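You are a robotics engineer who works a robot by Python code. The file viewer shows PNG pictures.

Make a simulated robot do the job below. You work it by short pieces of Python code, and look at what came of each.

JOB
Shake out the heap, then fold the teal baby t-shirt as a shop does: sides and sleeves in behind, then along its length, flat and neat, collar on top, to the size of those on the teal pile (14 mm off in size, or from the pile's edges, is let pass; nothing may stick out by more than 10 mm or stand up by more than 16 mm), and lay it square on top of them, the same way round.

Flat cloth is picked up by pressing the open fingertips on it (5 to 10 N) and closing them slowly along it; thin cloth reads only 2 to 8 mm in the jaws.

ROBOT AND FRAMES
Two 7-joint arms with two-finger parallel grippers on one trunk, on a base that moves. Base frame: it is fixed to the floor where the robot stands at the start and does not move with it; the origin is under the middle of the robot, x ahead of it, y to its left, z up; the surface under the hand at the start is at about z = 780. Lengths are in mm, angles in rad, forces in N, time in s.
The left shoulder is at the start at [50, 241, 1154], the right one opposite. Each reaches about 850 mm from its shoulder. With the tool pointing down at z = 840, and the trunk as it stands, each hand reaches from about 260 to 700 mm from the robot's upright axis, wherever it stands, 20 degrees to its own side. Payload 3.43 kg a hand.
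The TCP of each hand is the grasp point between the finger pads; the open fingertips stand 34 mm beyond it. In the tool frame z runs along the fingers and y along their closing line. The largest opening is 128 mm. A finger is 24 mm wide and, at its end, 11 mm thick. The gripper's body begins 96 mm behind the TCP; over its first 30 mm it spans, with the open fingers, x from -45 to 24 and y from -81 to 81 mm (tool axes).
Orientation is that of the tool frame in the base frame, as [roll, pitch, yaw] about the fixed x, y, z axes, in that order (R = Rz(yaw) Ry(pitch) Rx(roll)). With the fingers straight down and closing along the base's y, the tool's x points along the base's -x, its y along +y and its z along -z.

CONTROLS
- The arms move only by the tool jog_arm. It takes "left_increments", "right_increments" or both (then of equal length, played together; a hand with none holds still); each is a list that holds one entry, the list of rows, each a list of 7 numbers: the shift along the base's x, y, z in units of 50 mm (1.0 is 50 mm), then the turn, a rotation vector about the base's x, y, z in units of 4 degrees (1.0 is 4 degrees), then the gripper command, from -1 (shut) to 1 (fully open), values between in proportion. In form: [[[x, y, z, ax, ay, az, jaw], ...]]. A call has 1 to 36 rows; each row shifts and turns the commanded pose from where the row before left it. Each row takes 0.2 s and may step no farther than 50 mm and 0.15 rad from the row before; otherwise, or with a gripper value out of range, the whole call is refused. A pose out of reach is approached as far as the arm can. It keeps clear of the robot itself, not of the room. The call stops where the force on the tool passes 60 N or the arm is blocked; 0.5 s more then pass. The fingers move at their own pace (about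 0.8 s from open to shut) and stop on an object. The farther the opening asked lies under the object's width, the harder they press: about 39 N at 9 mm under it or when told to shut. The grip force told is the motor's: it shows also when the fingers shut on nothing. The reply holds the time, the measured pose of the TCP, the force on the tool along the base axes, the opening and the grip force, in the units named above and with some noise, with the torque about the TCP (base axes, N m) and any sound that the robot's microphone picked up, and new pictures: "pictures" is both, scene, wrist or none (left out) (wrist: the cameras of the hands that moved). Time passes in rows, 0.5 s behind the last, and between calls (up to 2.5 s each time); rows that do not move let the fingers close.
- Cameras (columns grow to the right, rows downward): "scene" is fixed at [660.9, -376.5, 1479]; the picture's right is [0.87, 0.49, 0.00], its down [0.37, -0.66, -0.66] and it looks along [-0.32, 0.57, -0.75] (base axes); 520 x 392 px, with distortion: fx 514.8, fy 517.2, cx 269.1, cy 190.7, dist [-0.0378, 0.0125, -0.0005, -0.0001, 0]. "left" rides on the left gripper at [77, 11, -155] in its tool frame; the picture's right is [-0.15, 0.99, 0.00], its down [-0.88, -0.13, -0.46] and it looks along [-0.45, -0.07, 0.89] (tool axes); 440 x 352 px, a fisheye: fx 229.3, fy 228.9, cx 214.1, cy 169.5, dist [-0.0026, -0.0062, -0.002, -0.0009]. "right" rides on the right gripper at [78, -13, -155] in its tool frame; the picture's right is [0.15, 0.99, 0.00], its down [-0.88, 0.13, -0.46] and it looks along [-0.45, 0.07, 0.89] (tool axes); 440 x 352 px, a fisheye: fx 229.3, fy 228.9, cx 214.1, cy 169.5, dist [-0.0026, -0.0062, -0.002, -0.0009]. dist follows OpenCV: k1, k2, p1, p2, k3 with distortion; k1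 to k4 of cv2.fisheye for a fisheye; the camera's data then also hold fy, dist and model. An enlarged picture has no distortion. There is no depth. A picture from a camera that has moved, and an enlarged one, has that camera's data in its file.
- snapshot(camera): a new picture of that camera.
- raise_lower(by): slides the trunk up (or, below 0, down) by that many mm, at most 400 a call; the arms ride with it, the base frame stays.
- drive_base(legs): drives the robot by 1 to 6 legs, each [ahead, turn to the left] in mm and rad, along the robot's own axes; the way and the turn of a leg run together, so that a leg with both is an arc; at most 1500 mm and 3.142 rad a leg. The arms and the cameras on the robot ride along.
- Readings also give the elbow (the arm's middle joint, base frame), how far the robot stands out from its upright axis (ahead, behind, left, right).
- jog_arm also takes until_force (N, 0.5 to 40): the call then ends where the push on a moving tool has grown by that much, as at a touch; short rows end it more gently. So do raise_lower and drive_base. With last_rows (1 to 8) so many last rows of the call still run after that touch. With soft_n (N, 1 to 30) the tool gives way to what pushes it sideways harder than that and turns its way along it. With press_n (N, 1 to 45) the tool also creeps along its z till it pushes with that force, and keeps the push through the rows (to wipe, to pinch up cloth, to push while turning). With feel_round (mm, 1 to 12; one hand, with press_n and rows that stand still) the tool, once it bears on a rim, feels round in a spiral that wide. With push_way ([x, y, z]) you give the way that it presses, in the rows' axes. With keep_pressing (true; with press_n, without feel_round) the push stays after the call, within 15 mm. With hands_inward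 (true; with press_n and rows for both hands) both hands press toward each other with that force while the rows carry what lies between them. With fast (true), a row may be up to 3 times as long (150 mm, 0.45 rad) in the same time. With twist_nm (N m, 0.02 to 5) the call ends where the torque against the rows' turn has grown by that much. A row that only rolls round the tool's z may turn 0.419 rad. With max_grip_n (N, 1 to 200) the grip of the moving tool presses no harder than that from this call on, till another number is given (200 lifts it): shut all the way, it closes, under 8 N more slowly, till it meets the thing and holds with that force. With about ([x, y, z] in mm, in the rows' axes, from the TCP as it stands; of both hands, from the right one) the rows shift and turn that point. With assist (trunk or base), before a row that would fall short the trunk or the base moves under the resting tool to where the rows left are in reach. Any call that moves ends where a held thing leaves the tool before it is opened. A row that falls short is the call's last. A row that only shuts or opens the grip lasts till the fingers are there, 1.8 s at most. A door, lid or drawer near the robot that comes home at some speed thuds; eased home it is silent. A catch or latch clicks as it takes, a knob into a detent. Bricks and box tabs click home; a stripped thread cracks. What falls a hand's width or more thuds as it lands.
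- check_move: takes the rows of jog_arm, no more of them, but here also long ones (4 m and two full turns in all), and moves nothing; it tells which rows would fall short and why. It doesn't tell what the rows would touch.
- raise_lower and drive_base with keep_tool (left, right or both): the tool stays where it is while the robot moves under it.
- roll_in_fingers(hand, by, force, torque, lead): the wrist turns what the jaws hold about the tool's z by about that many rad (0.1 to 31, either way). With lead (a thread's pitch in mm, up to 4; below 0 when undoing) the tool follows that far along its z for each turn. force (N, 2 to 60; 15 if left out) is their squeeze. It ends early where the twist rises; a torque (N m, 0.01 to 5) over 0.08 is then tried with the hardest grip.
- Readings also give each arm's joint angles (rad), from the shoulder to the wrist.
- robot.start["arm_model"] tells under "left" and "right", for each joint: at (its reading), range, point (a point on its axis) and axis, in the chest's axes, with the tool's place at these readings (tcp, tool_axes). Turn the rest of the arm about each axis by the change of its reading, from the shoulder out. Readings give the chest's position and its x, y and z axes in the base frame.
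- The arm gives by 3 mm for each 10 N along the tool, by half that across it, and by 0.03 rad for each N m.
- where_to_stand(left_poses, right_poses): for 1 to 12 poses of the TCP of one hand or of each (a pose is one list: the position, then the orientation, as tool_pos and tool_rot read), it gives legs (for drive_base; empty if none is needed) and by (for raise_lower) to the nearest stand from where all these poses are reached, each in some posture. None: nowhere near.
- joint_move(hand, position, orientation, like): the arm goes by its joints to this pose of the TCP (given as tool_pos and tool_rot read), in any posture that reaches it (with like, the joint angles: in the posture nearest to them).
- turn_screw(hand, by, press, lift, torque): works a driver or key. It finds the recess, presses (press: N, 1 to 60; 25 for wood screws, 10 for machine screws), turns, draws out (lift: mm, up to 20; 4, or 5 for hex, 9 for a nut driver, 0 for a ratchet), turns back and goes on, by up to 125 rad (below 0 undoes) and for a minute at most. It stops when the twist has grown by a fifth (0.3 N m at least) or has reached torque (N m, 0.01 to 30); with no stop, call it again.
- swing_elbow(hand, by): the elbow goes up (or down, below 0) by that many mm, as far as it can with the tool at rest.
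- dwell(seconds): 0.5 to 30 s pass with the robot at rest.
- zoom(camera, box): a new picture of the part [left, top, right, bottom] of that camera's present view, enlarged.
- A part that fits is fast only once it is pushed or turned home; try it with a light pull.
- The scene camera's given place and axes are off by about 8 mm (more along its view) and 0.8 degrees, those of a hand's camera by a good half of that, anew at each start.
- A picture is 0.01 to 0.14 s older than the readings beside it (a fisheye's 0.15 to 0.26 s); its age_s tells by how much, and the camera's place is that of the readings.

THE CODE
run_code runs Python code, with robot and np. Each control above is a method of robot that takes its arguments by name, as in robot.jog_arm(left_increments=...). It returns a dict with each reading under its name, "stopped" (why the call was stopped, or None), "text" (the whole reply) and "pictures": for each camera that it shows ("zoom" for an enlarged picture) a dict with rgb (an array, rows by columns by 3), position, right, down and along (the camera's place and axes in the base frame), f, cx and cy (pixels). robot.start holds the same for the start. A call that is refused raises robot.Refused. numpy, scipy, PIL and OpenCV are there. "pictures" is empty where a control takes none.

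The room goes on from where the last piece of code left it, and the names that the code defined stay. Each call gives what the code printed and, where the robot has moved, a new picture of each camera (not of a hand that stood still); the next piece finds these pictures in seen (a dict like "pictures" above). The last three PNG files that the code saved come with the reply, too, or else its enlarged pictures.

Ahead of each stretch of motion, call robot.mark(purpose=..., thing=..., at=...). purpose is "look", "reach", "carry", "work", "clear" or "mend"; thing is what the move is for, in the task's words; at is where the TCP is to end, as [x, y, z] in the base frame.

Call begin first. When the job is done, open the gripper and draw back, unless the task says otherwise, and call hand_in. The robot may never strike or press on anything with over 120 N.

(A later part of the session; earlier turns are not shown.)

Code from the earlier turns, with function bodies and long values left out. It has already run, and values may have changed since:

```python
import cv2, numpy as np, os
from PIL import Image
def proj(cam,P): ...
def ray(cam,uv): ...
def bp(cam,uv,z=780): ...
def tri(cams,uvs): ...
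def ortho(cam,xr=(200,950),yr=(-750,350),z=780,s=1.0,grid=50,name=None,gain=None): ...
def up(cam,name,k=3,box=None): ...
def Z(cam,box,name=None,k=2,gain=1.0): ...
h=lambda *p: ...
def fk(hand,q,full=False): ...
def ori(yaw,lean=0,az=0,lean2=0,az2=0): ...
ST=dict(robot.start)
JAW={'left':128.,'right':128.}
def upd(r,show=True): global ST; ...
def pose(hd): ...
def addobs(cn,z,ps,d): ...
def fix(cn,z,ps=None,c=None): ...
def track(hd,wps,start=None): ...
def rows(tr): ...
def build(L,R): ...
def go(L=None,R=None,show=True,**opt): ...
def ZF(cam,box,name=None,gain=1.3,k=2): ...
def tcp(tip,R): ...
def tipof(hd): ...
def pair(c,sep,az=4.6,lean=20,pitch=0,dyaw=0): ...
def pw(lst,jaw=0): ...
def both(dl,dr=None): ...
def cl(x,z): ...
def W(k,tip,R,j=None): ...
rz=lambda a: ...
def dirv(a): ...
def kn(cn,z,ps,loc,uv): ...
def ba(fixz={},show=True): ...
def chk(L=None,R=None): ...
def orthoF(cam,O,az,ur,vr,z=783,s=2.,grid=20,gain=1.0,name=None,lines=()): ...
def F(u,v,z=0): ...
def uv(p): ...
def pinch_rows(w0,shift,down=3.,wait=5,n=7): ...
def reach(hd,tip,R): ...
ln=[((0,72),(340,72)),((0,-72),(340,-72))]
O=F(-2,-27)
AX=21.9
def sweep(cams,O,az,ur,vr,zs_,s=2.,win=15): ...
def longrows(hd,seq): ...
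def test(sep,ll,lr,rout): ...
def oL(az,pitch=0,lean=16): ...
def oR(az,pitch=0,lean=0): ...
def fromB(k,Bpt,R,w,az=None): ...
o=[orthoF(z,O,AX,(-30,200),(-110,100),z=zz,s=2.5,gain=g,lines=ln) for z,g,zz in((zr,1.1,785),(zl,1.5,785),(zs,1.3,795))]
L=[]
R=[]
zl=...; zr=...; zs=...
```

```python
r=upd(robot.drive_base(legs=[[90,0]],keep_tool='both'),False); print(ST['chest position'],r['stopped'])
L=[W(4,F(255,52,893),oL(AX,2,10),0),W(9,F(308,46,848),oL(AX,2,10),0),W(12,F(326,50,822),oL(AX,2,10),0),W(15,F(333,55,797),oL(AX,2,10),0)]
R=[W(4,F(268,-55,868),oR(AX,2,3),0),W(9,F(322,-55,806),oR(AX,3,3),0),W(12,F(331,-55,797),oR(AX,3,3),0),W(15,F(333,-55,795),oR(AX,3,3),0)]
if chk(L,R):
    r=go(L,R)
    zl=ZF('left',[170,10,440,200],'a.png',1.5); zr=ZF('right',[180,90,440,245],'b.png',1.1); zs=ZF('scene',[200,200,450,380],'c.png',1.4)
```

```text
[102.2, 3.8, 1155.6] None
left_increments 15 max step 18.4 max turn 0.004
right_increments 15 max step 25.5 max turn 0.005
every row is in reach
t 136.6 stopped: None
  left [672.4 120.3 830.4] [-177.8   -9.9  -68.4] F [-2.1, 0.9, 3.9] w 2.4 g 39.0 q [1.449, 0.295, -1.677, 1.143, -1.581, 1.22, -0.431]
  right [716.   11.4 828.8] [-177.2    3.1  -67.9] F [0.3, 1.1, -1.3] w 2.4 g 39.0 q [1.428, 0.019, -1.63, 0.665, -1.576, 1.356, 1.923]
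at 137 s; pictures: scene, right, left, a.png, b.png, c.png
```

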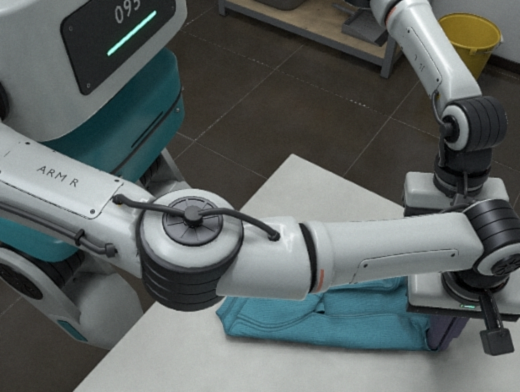

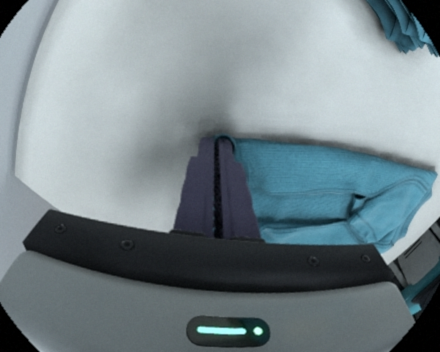

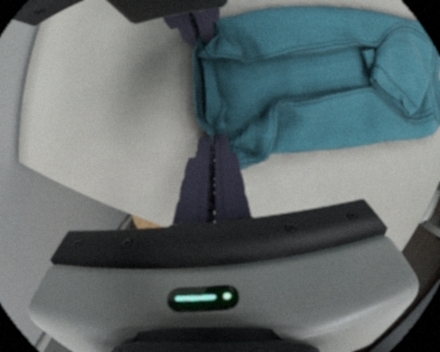

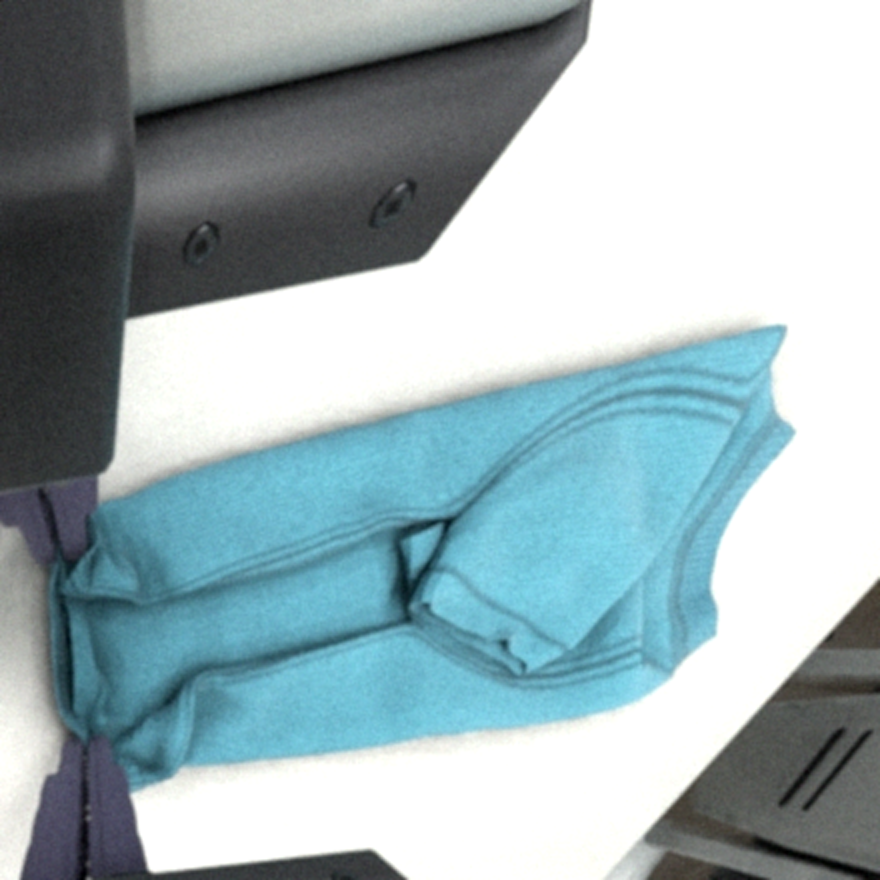

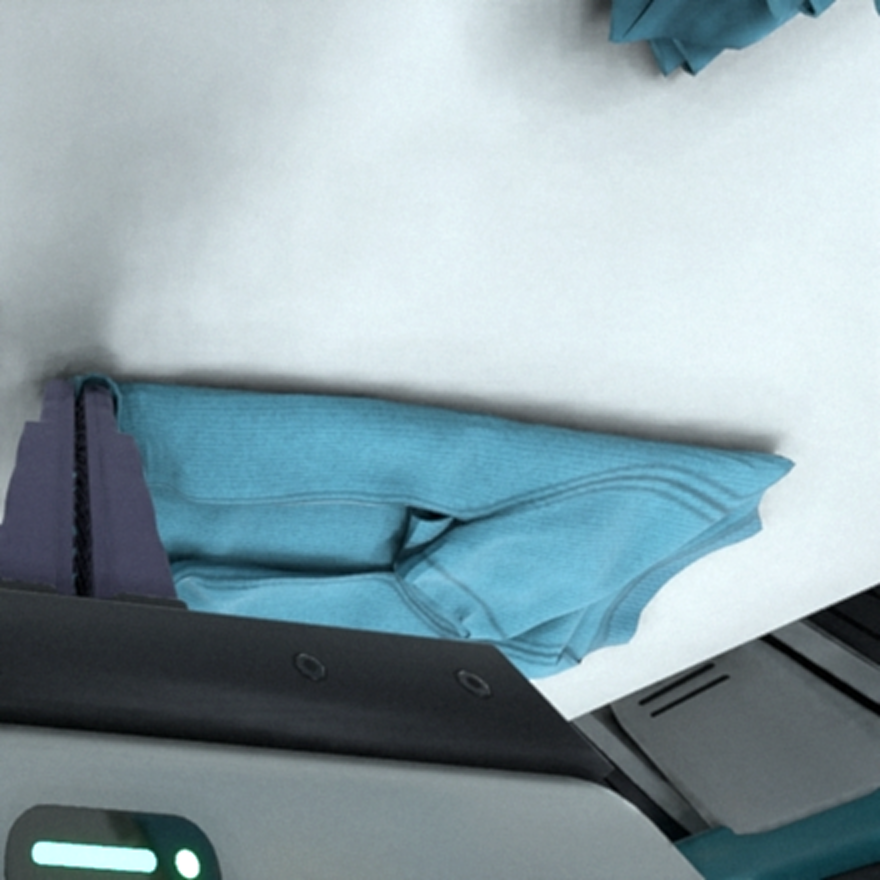

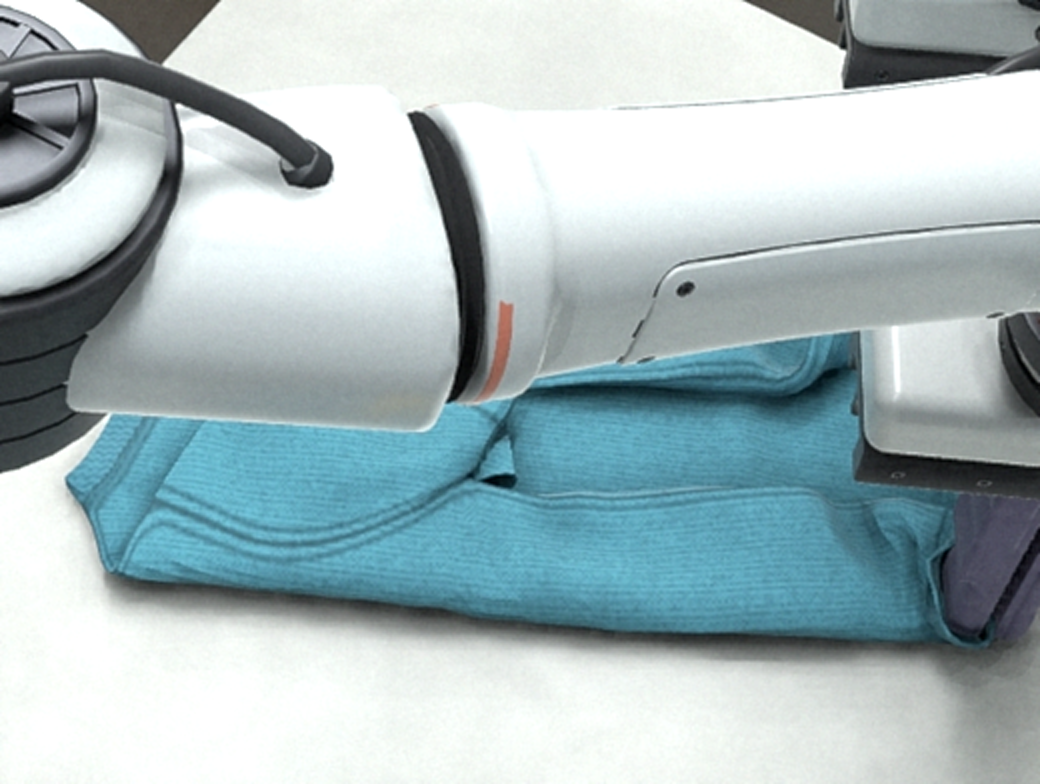

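```python
za=ZF('left',[190,90,290,190],'a.png',1.6)
L=[W(3,F(343,55,798),oL(AX,2,10),24),W(6,F(364,56,798),oL(AX,2,10),24),W(10,F(358,80,850),oL(AX,0,10),30)]
r=go(L,None)
zl=ZF('left',[170,20,350,190],'b.png',1.5)
orthoF(zl,O,AX,(200,380),(-90,120),z=790,s=4,gain=1.5,lines=ln,name='c.png'); print(uv(zl['position']))
```

```text
t 139.4 stopped: None
  left [687.3 153.6 883.8] [179.7 -10.1 -68.1] F [-4.0, 1.4, 2.4] w 30.4 g 0.0 q [1.518, 0.33, -1.614, 1.063, -1.487, 1.346, -0.559]
  right [716.   11.3 828.8] [-177.2    3.1  -67.9] F [0.9, 1.5, -1.3] w 2.4 g 38.5 q [1.428, 0.019, -1.63, 0.667, -1.576, 1.356, 1.923]
[ 346.2   37.7 1055.1]
at 139 s; pictures: scene, left, a.png, b.png, c.png
```

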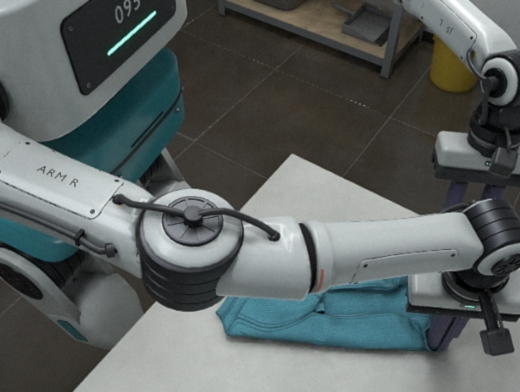

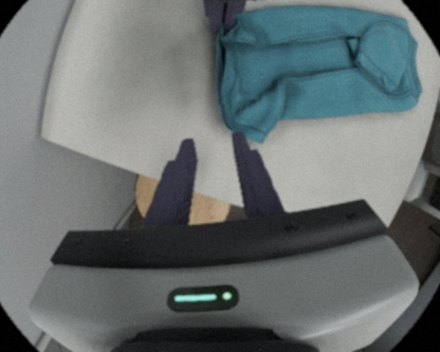

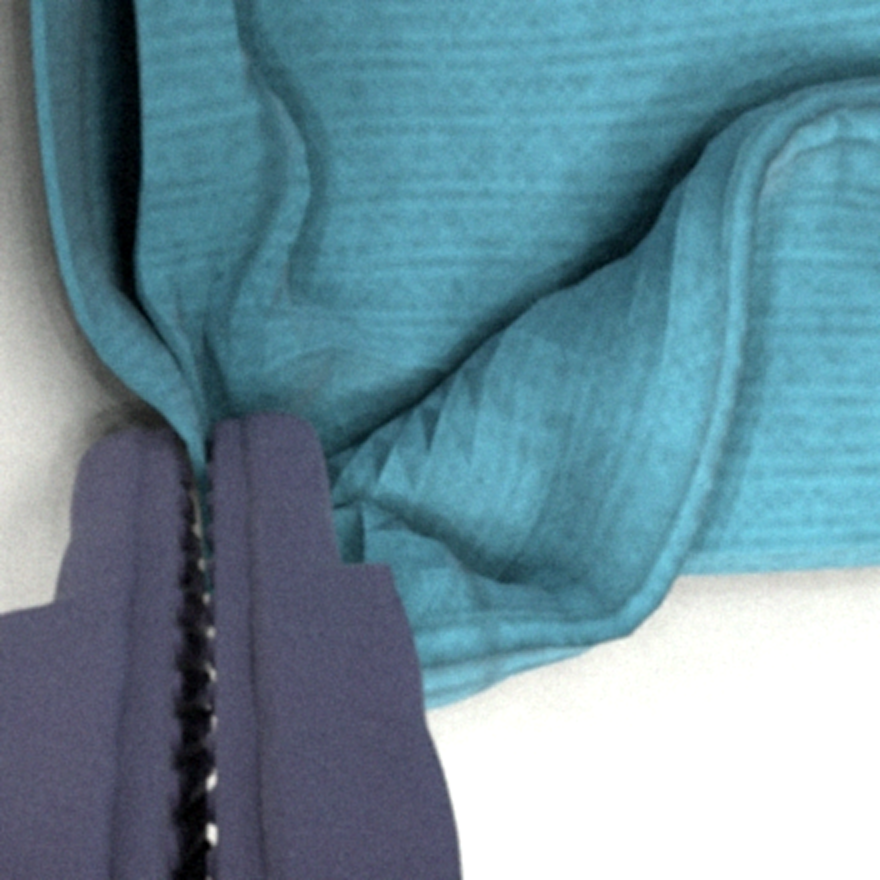

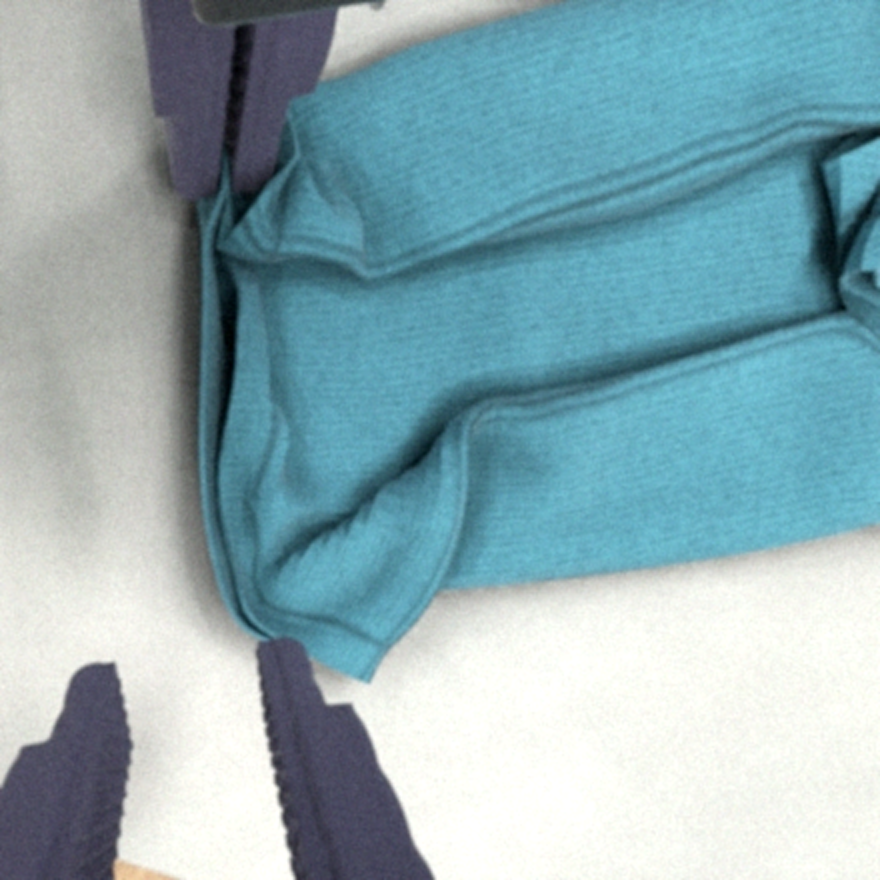

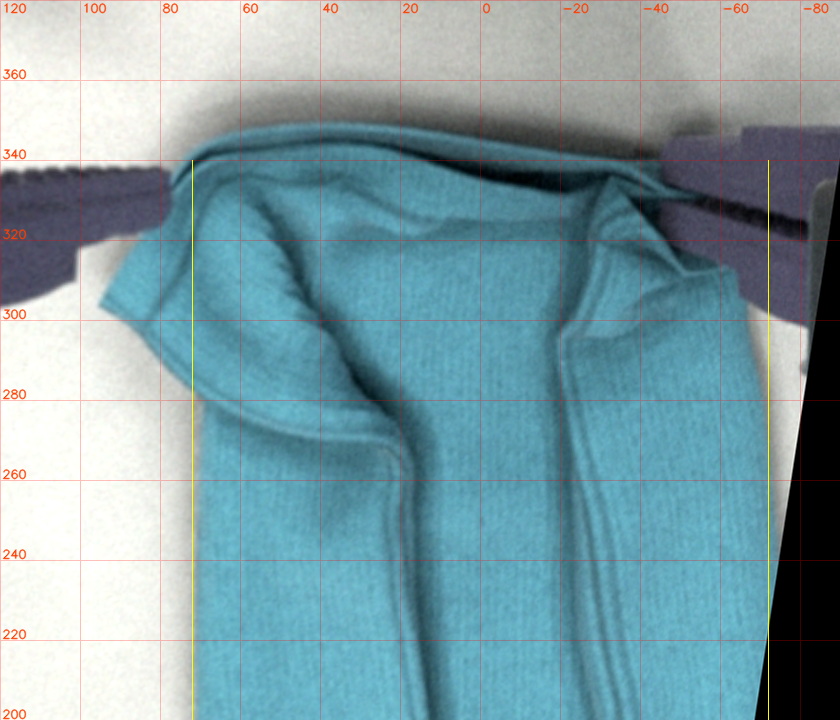

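```python
for a,b in(((790,120),(483,408)),((630,632),(410,625))):
    p,e=tri([za,zl],[h(*a),h(*b)]); print(uv(p),e)
zc=ZF('left',[215,70,295,150],'a.png',1.6)
zs=ZF('scene',[360,250,440,310],'b.png',1.5)
print(uv(za['position']),uv(zl['position']))
```

```text
[268.4  19.8 802.3] [np.float64(0.005447486376675582), np.float64(0.005447486376618383)]
[282.4  83.7 758.8] [np.float64(0.26855259172600415), np.float64(0.26855259172587026)]
[ 312.7   11.6 1000.9] [ 346.2   37.7 1055.1]
at 139 s; pictures: a.png, b.png
```

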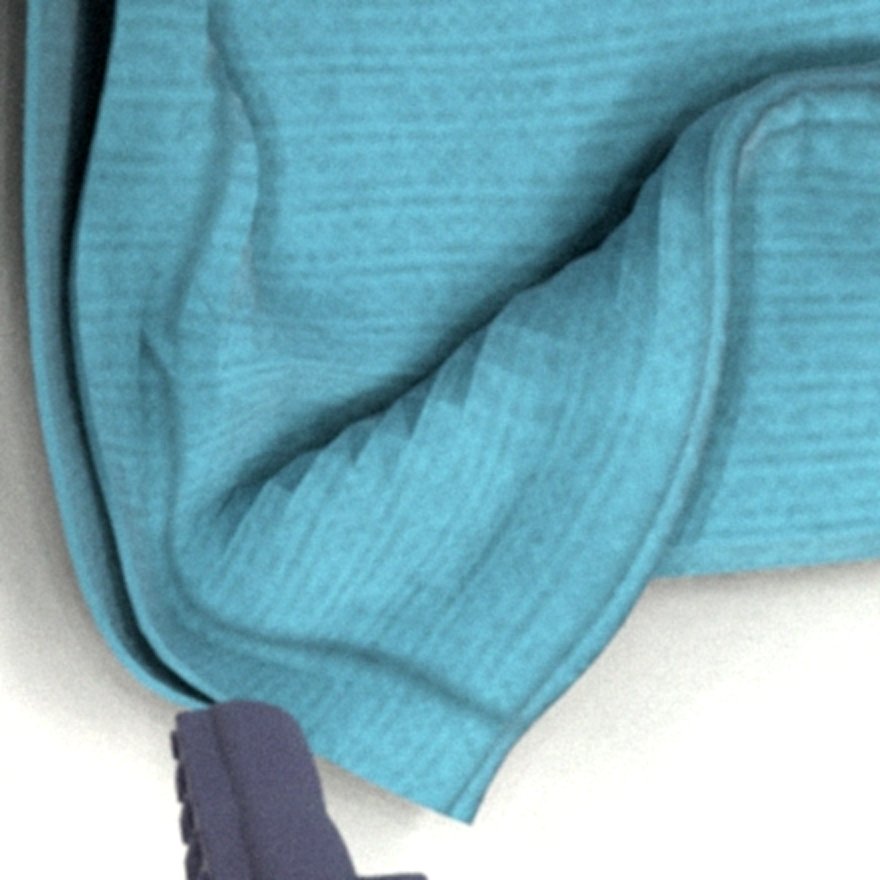

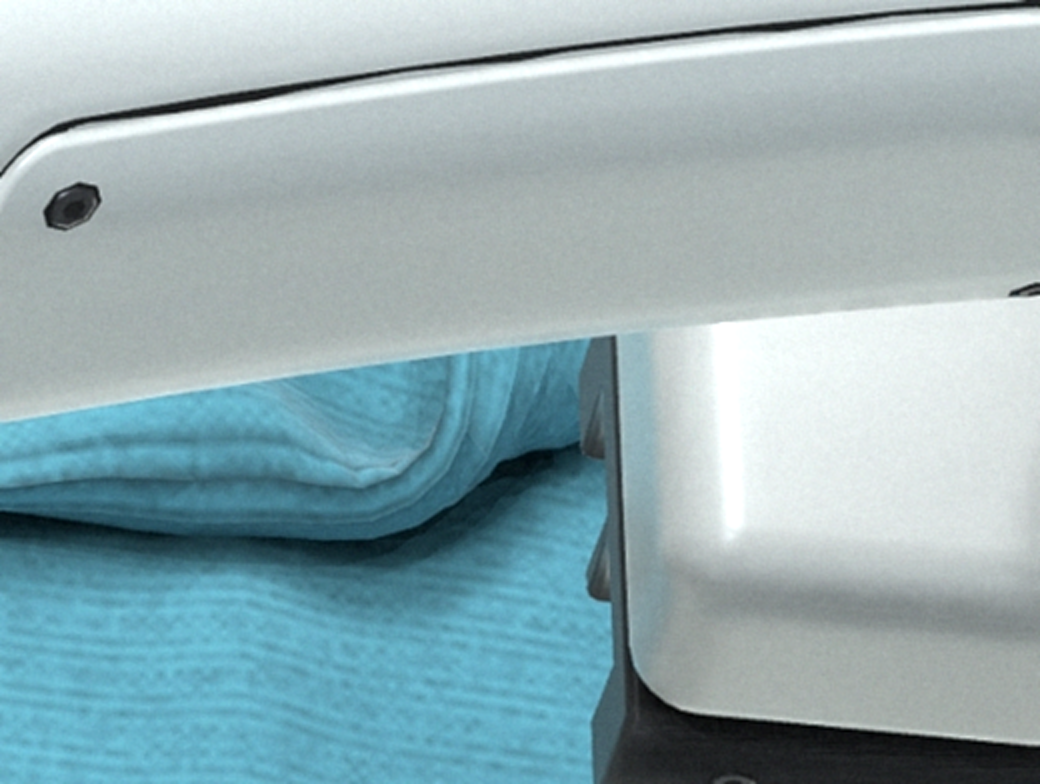

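```python
Rs=oL(AX,0,21)
L=[W(4,F(305,118,838),oL(AX,0,17),8),W(7,F(274,108,808),Rs,0),W(10,F(296,74,806),Rs,0),W(13,F(325,47,803),Rs,0),W(16,F(354,32,799),Rs,0),W(18,F(368,36,806),Rs,10),W(21,F(360,56,845),oL(AX,0,14),36)]
if chk(L,None):
    robot.mark(purpose='mend',thing='dog-eared left flap of the teal baby t-shirt',at=L[-1][1].tolist())
    r=go(L,None)
    zl=ZF('left',[170,20,350,190],'a.png',1.5); zl2=ZF('left',[190,0,435,190])
    orthoF(zl2,O,AX,(-10,380),(-100,110),z=790,s=2.4,gain=1.5,lines=ln,name='b.png'); print(uv(zl['position']))
```

```text
left_increments 21 max step 23.0 max turn 0.059
every row is in reach
t 144.1 stopped: None
  left [697.7 134.  877.4] [-179.9  -14.   -68.2] F [-4.5, 0.4, 0.6] w 36.1 g 0.1 q [1.492, 0.304, -1.597, 1.028, -1.48, 1.283, -0.576]
  right [716.1  11.3 828.7] [-177.2    3.1  -67.9] F [1.7, 1.5, -1.6] w 2.4 g 38.7 q [1.426, 0.019, -1.63, 0.665, -1.578, 1.354, 1.923]
[ 347.5   27.1 1051.7]
at 144 s; pictures: scene, left, a.png, b.png
```

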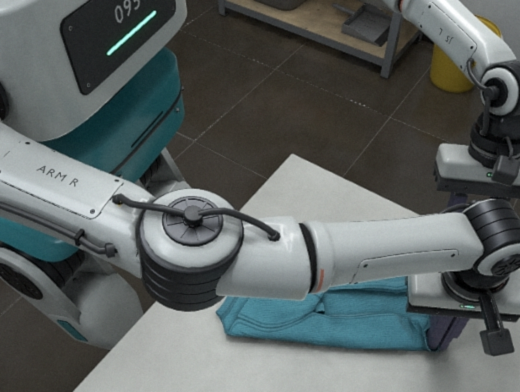

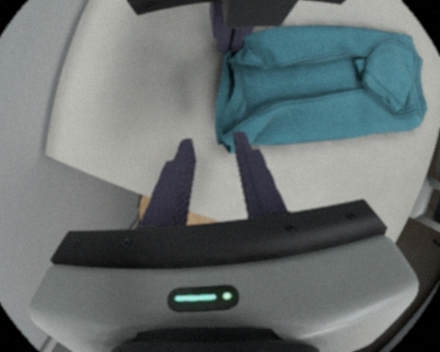

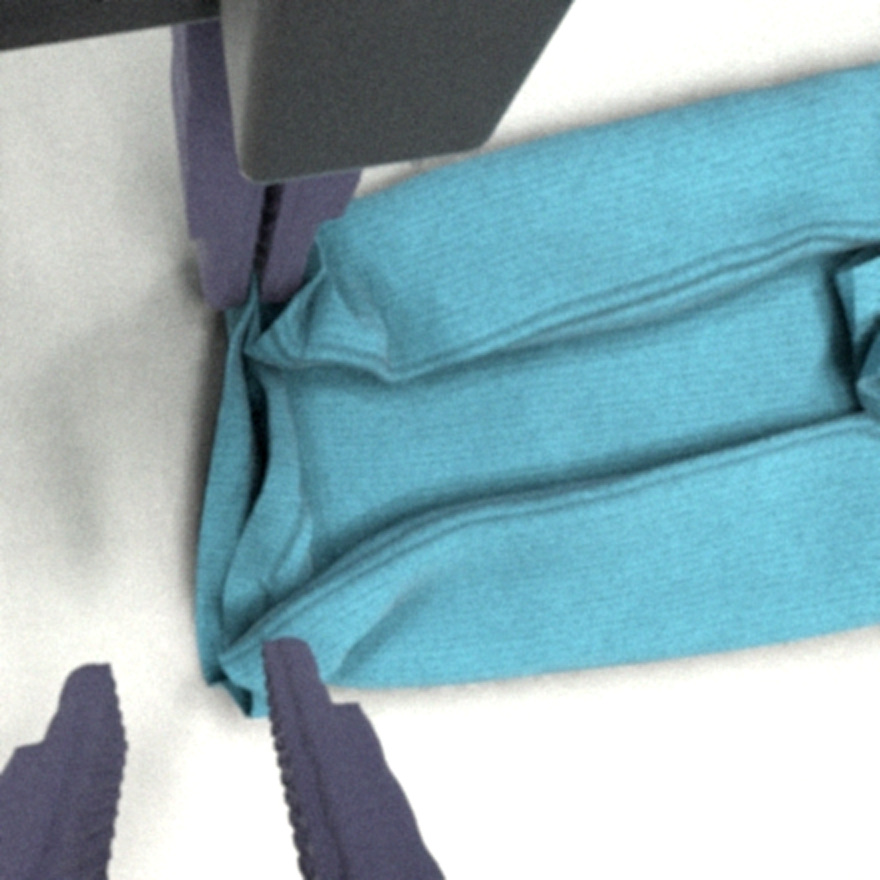

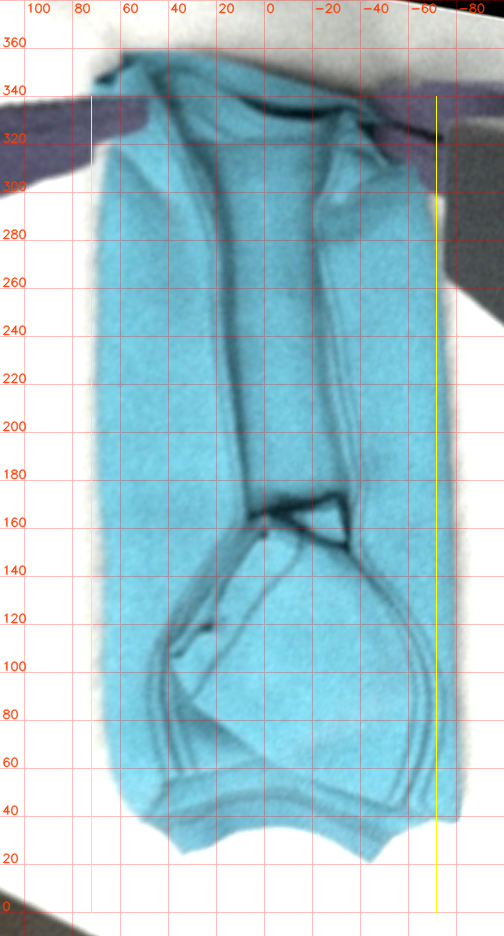

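```python
Rs=oL(AX,-6,11)
L=[W(3,F(353,84,826),oL(AX,-3,13),38),W(5,F(351,82,810),Rs,38),W(8,F(351,54,805),Rs,38),W(11,F(350,49,789),Rs,38)]
if chk(L,None):
    robot.mark(purpose='reach',thing='left hem corner of the teal baby t-shirt',at=L[-1][1].tolist())
    r=go(L,None)
    zl=ZF('left',[150,60,290,200],'a.png',1.5)
```

```text
left_increments 11 max step 15.4 max turn 0.037
every row is in reach
t 146.5 stopped: None
  left [694.3 124.1 821.9] [173.9 -10.9 -66.8] F [-4.6, 0.6, 3.3] w 38.3 g 0.0 q [1.4, 0.15, -1.604, 0.742, -1.436, 1.326, -0.707]
  right [716.   11.4 828.8] [-177.2    3.1  -67.9] F [1.4, 1.4, -1.3] w 2.4 g 39.4 q [1.426, 0.019, -1.63, 0.665, -1.578, 1.354, 1.923]
at 147 s; pictures: scene, left, a.png
```

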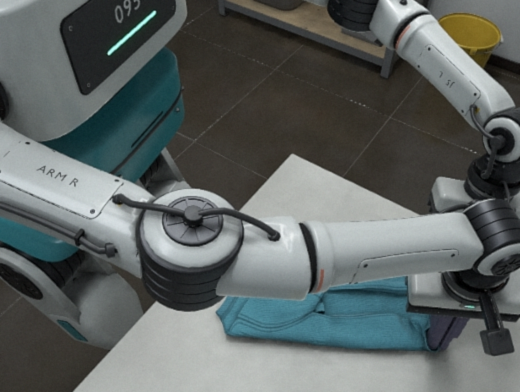

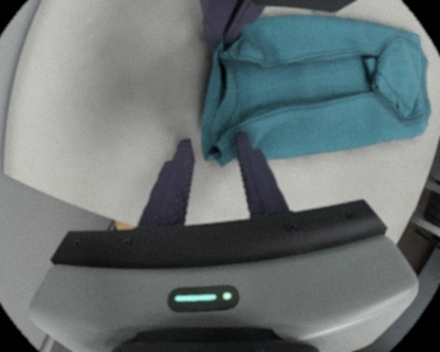

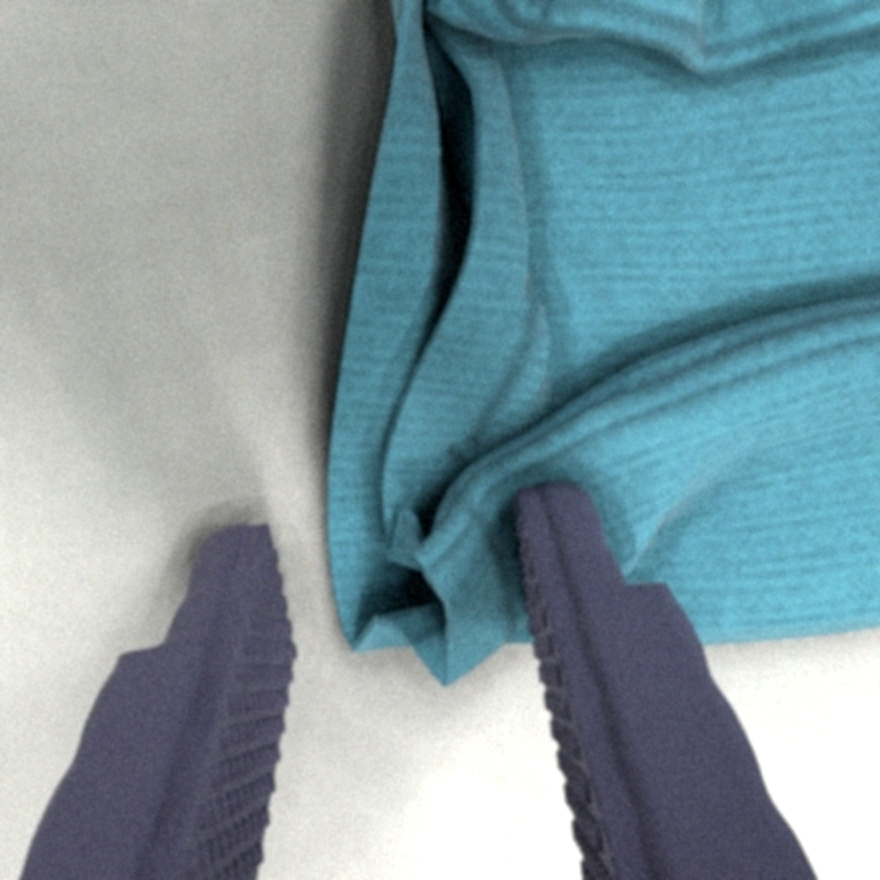

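```python
Rs=oL(AX,-6,14)
L=[W(4,F(351,33,790),Rs,38)]
r=go(L,None)
zl=ZF('left',[150,60,290,200],'a.png',1.5); zl2=ZF('left',[190,0,435,190])
orthoF(zl2,O,AX,(-10,380),(-100,110),z=787,s=2.4,gain=1.5,lines=ln,name='b.png'); print(uv(zl['position']))
```

```text
t 147.7 stopped: None
  left [700.9 110.3 823.4] [173.8 -14.  -66.8] F [-3.8, 1.0, 0.5] w 38.3 g 0.1 q [1.389, 0.134, -1.58, 0.714, -1.421, 1.295, -0.733]
  right [716.1  11.3 828.8] [-177.2    3.1  -67.9] F [1.1, 1.4, -1.3] w 2.4 g 38.4 q [1.426, 0.019, -1.63, 0.665, -1.578, 1.354, 1.922]
[359.9   4.1 998.1]
at 148 s; pictures: scene, left, a.png, b.png
```

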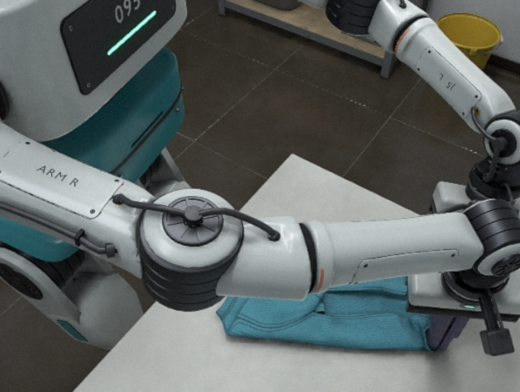

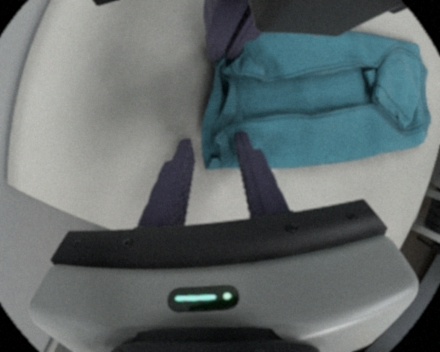

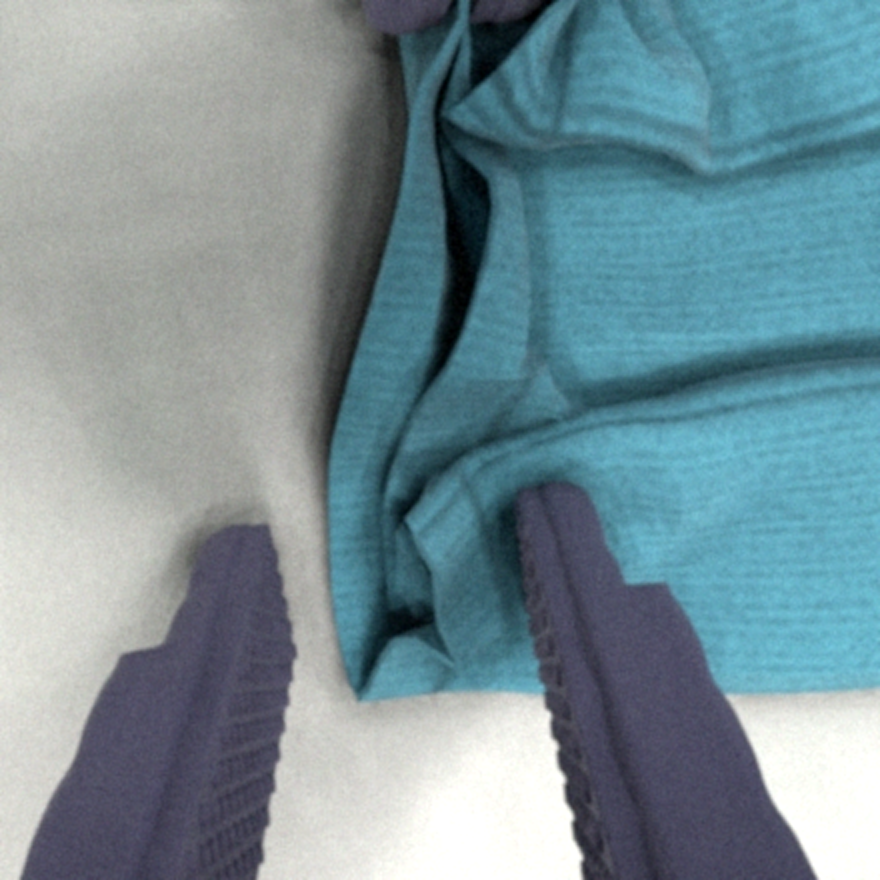

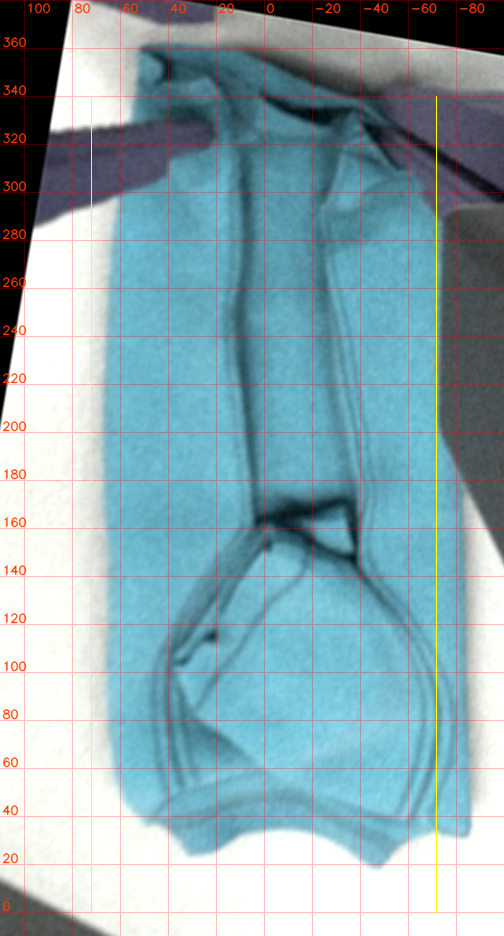

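```python
r=upd(robot.jog_arm(left_increments=[pinch_rows(38,-dirv(AX)*19,down=3,wait=4)],press_n=8)); JAW['left']=0
zl=ZF('left',[150,60,290,200],'a.png',1.5); zs=ZF('scene',[200,270,300,350],'b.png',1.4); zr=ZF('right',[330,130,440,245],'c.png',1.1)
print(uv(tipof('left')),uv(tipof('right')))
```

```text
t 150.7 stopped: None
  left [685.  103.1 819.5] [174.2 -14.3 -66.5] F [-2.4, 1.5, 7.0] w 6.8 g 6.1 q [1.382, 0.195, -1.593, 0.873, -1.445, 1.257, -0.63]
  right [715.8  11.3 829. ] [-177.2    3.1  -67.9] F [1.3, 1.9, -2.2] w 2.4 g 39.2 q [1.426, 0.019, -1.63, 0.665, -1.578, 1.354, 1.923]
[333.7  31.5 786.7] [332.9 -54.9 795.1]
at 151 s; pictures: scene, left, a.png, b.png, c.png
```

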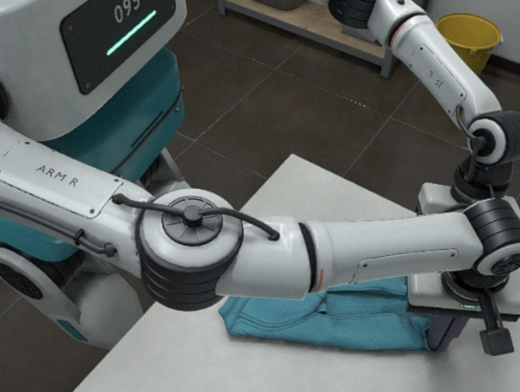

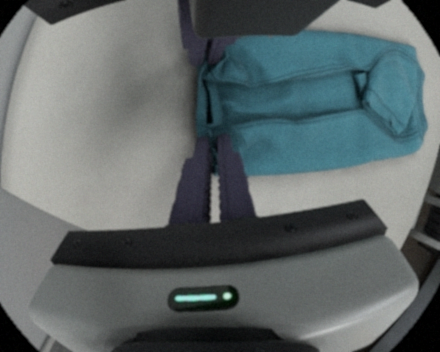

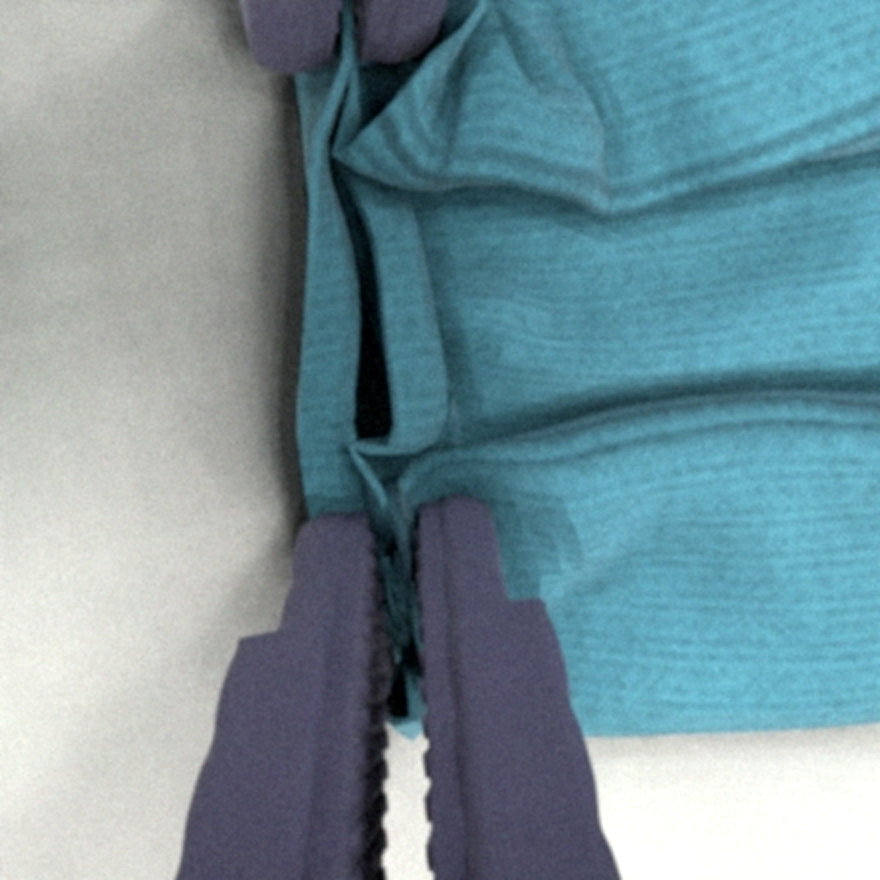

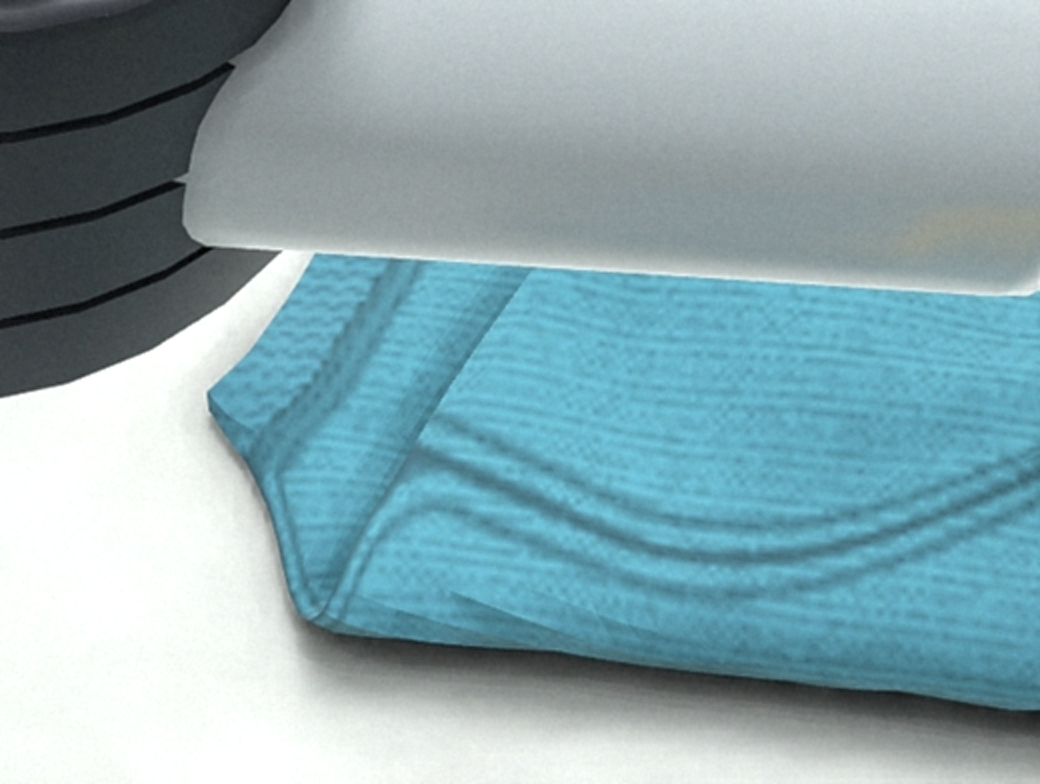

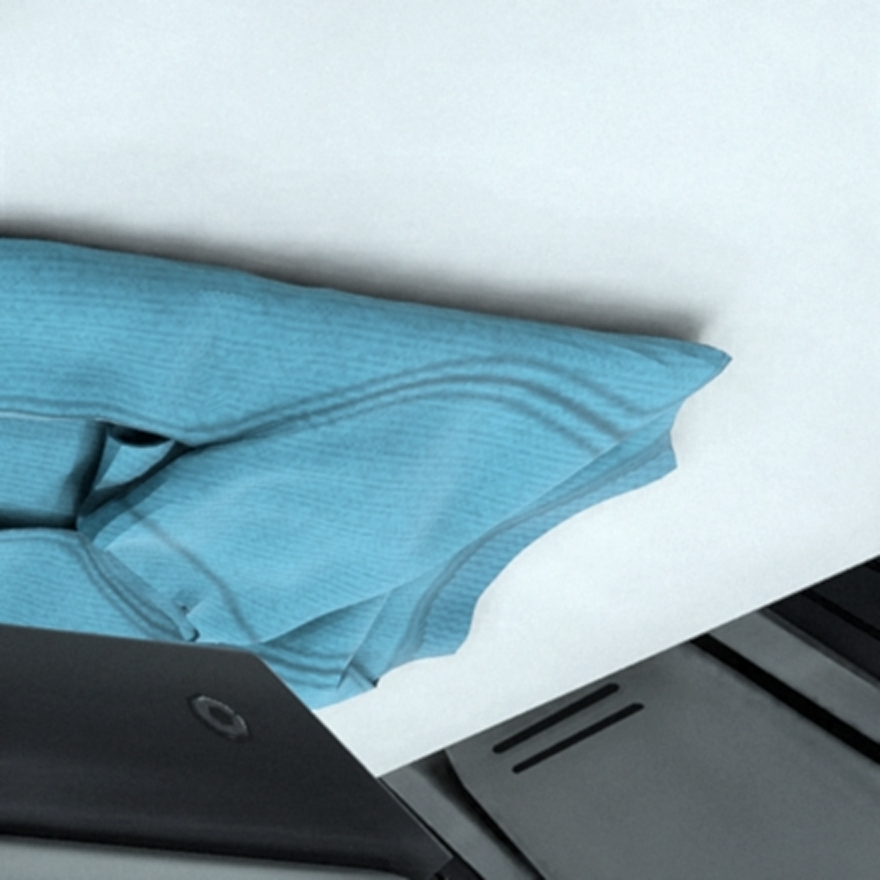

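```python
r=upd(robot.dwell(seconds=0.5))
print('collar R',uv(bp(zs,h(210,400),783)[0]),'shoulder R',uv(bp(zs,h(318,622),787)[0]))
print(uv(tri([zs,zr],[h(210,400),h(678,467)])[0]))
zl2=ZF('left',[340,20,435,180],'a.png',1.5); zl=ZF('left',[150,60,290,200],'b.png',1.5)
```

```text
t 151.2 stopped: None
  left [685.  103.1 819.5] [174.2 -14.3 -66.5] F [-2.3, 1.8, 7.1] w 7.0 g 6.0 q [1.382, 0.195, -1.593, 0.873, -1.445, 1.257, -0.632]
  right [715.8  11.3 829.1] [-177.2    3.1  -67.9] F [1.3, 1.9, -2.2] w 2.4 g 39.0 q [1.426, 0.019, -1.63, 0.665, -1.578, 1.354, 1.923]
collar R [ 15.4 -45.  783. ] shoulder R [ 39.  -80.2 787. ]
[ 15.4 -44.3 783.6]
at 151 s; pictures: scene, a.png, b.png
```

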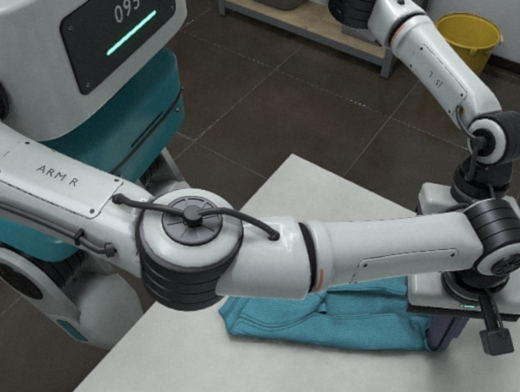

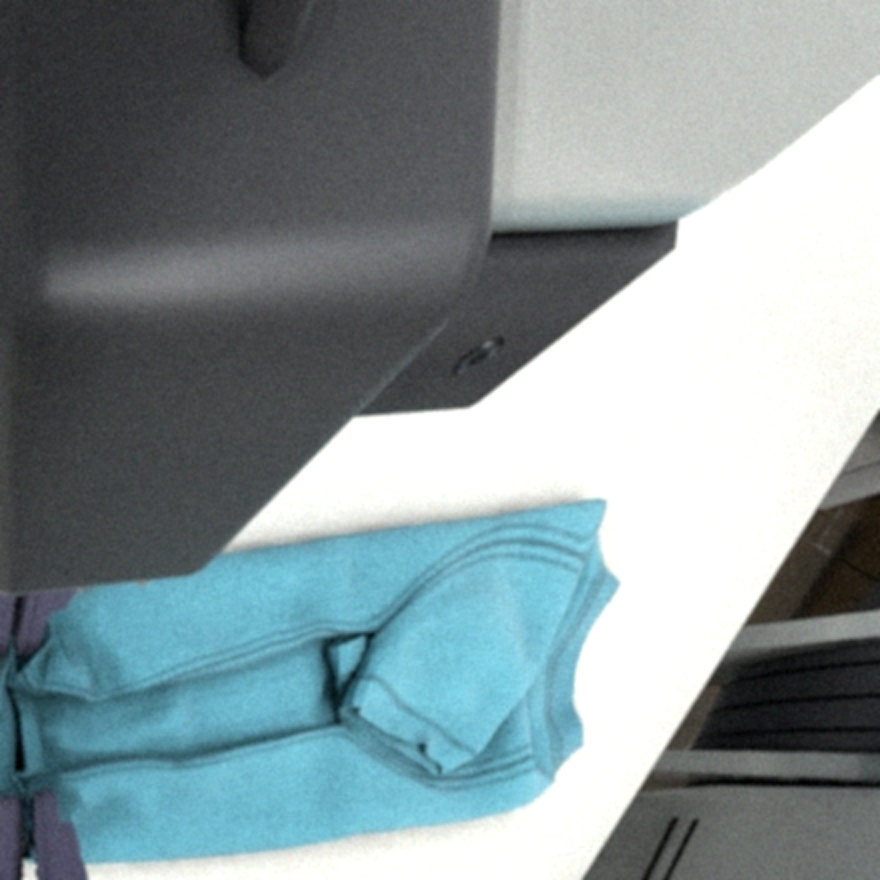

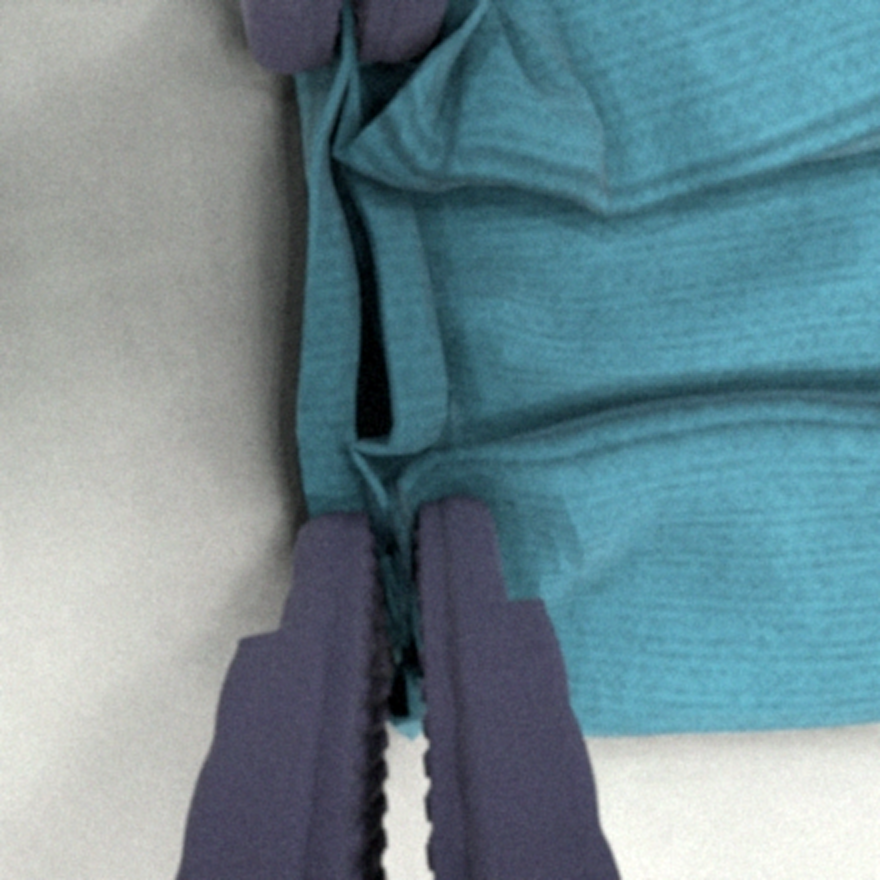

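```python
L=[W(2,F(333.7,32,788),oL(AX,-6,14),0)];R=[W(2,F(333,-55,795),oR(AX,3,3),0)]
for k,u,z,f in[(6,320,824,.1),(9,278,875,.25),(12,222,904,.42),(15,166,909,.58),(18,119,885,.75),(21,86,851,.9),(25,68,822,1.)]:
    L.append(W(k,F(u+1,min(32+60*f,38.5)-3*f,z+1),oL(AX,-6+10*f,14),0)); R.append(W(k,F(u,-55-4*f,z),oR(AX,3+f,3),0))
if chk(L,R):
    robot.mark(purpose='work',thing='fold the teal baby t-shirt along its length',at=R[-1][1].tolist())
    r=go(L,R)
    zl=ZF('left',[80,20,285,200],'a.png',1.5); zr=ZF('right',[80,80,285,240]); zs=ZF('scene',[205,240,345,352],'b.png',1.4)
    o=[orthoF(z,O,AX,(-10,220),(-110,100),z=zz,s=2.5,gain=g,lines=ln) for z,g,zz in((zr,1.1,795),(zl,1.5,795),(zs,1.3,795))]
    Image.fromarray(np.hstack(o)).save('c.png');print(uv(tipof('left')),uv(tipof('right')),uv(zl['position']),uv(zr['position']))
```

```text
left_increments 25 max step 24.8 max turn 0.01
right_increments 25 max step 24.9 max turn 0.002
every row is in reach
t 156.6 stopped: None
  left [430.7   5.4 852.4] [-176.3  -13.5  -69.2] F [-2.6, -1.0, 3.9] w 4.2 g 38.5 q [1.506, 0.297, -1.77, 2.098, -1.918, 1.246, 0.576]
  right [471.7 -91.3 855.1] [-176.1    3.   -67.8] F [2.9, 1.8, -2.4] w 2.4 g 38.9 q [1.487, 0.744, -1.714, 2.175, -1.777, 1.367, 2.726]
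[ 66.6  36.2 819.4] [ 68.9 -59.1 821.2] [  41.     5.8 1025.6] [  68.  -144.2 1001.4]
at 157 s; pictures: scene, right, left, a.png, b.png, c.png
```

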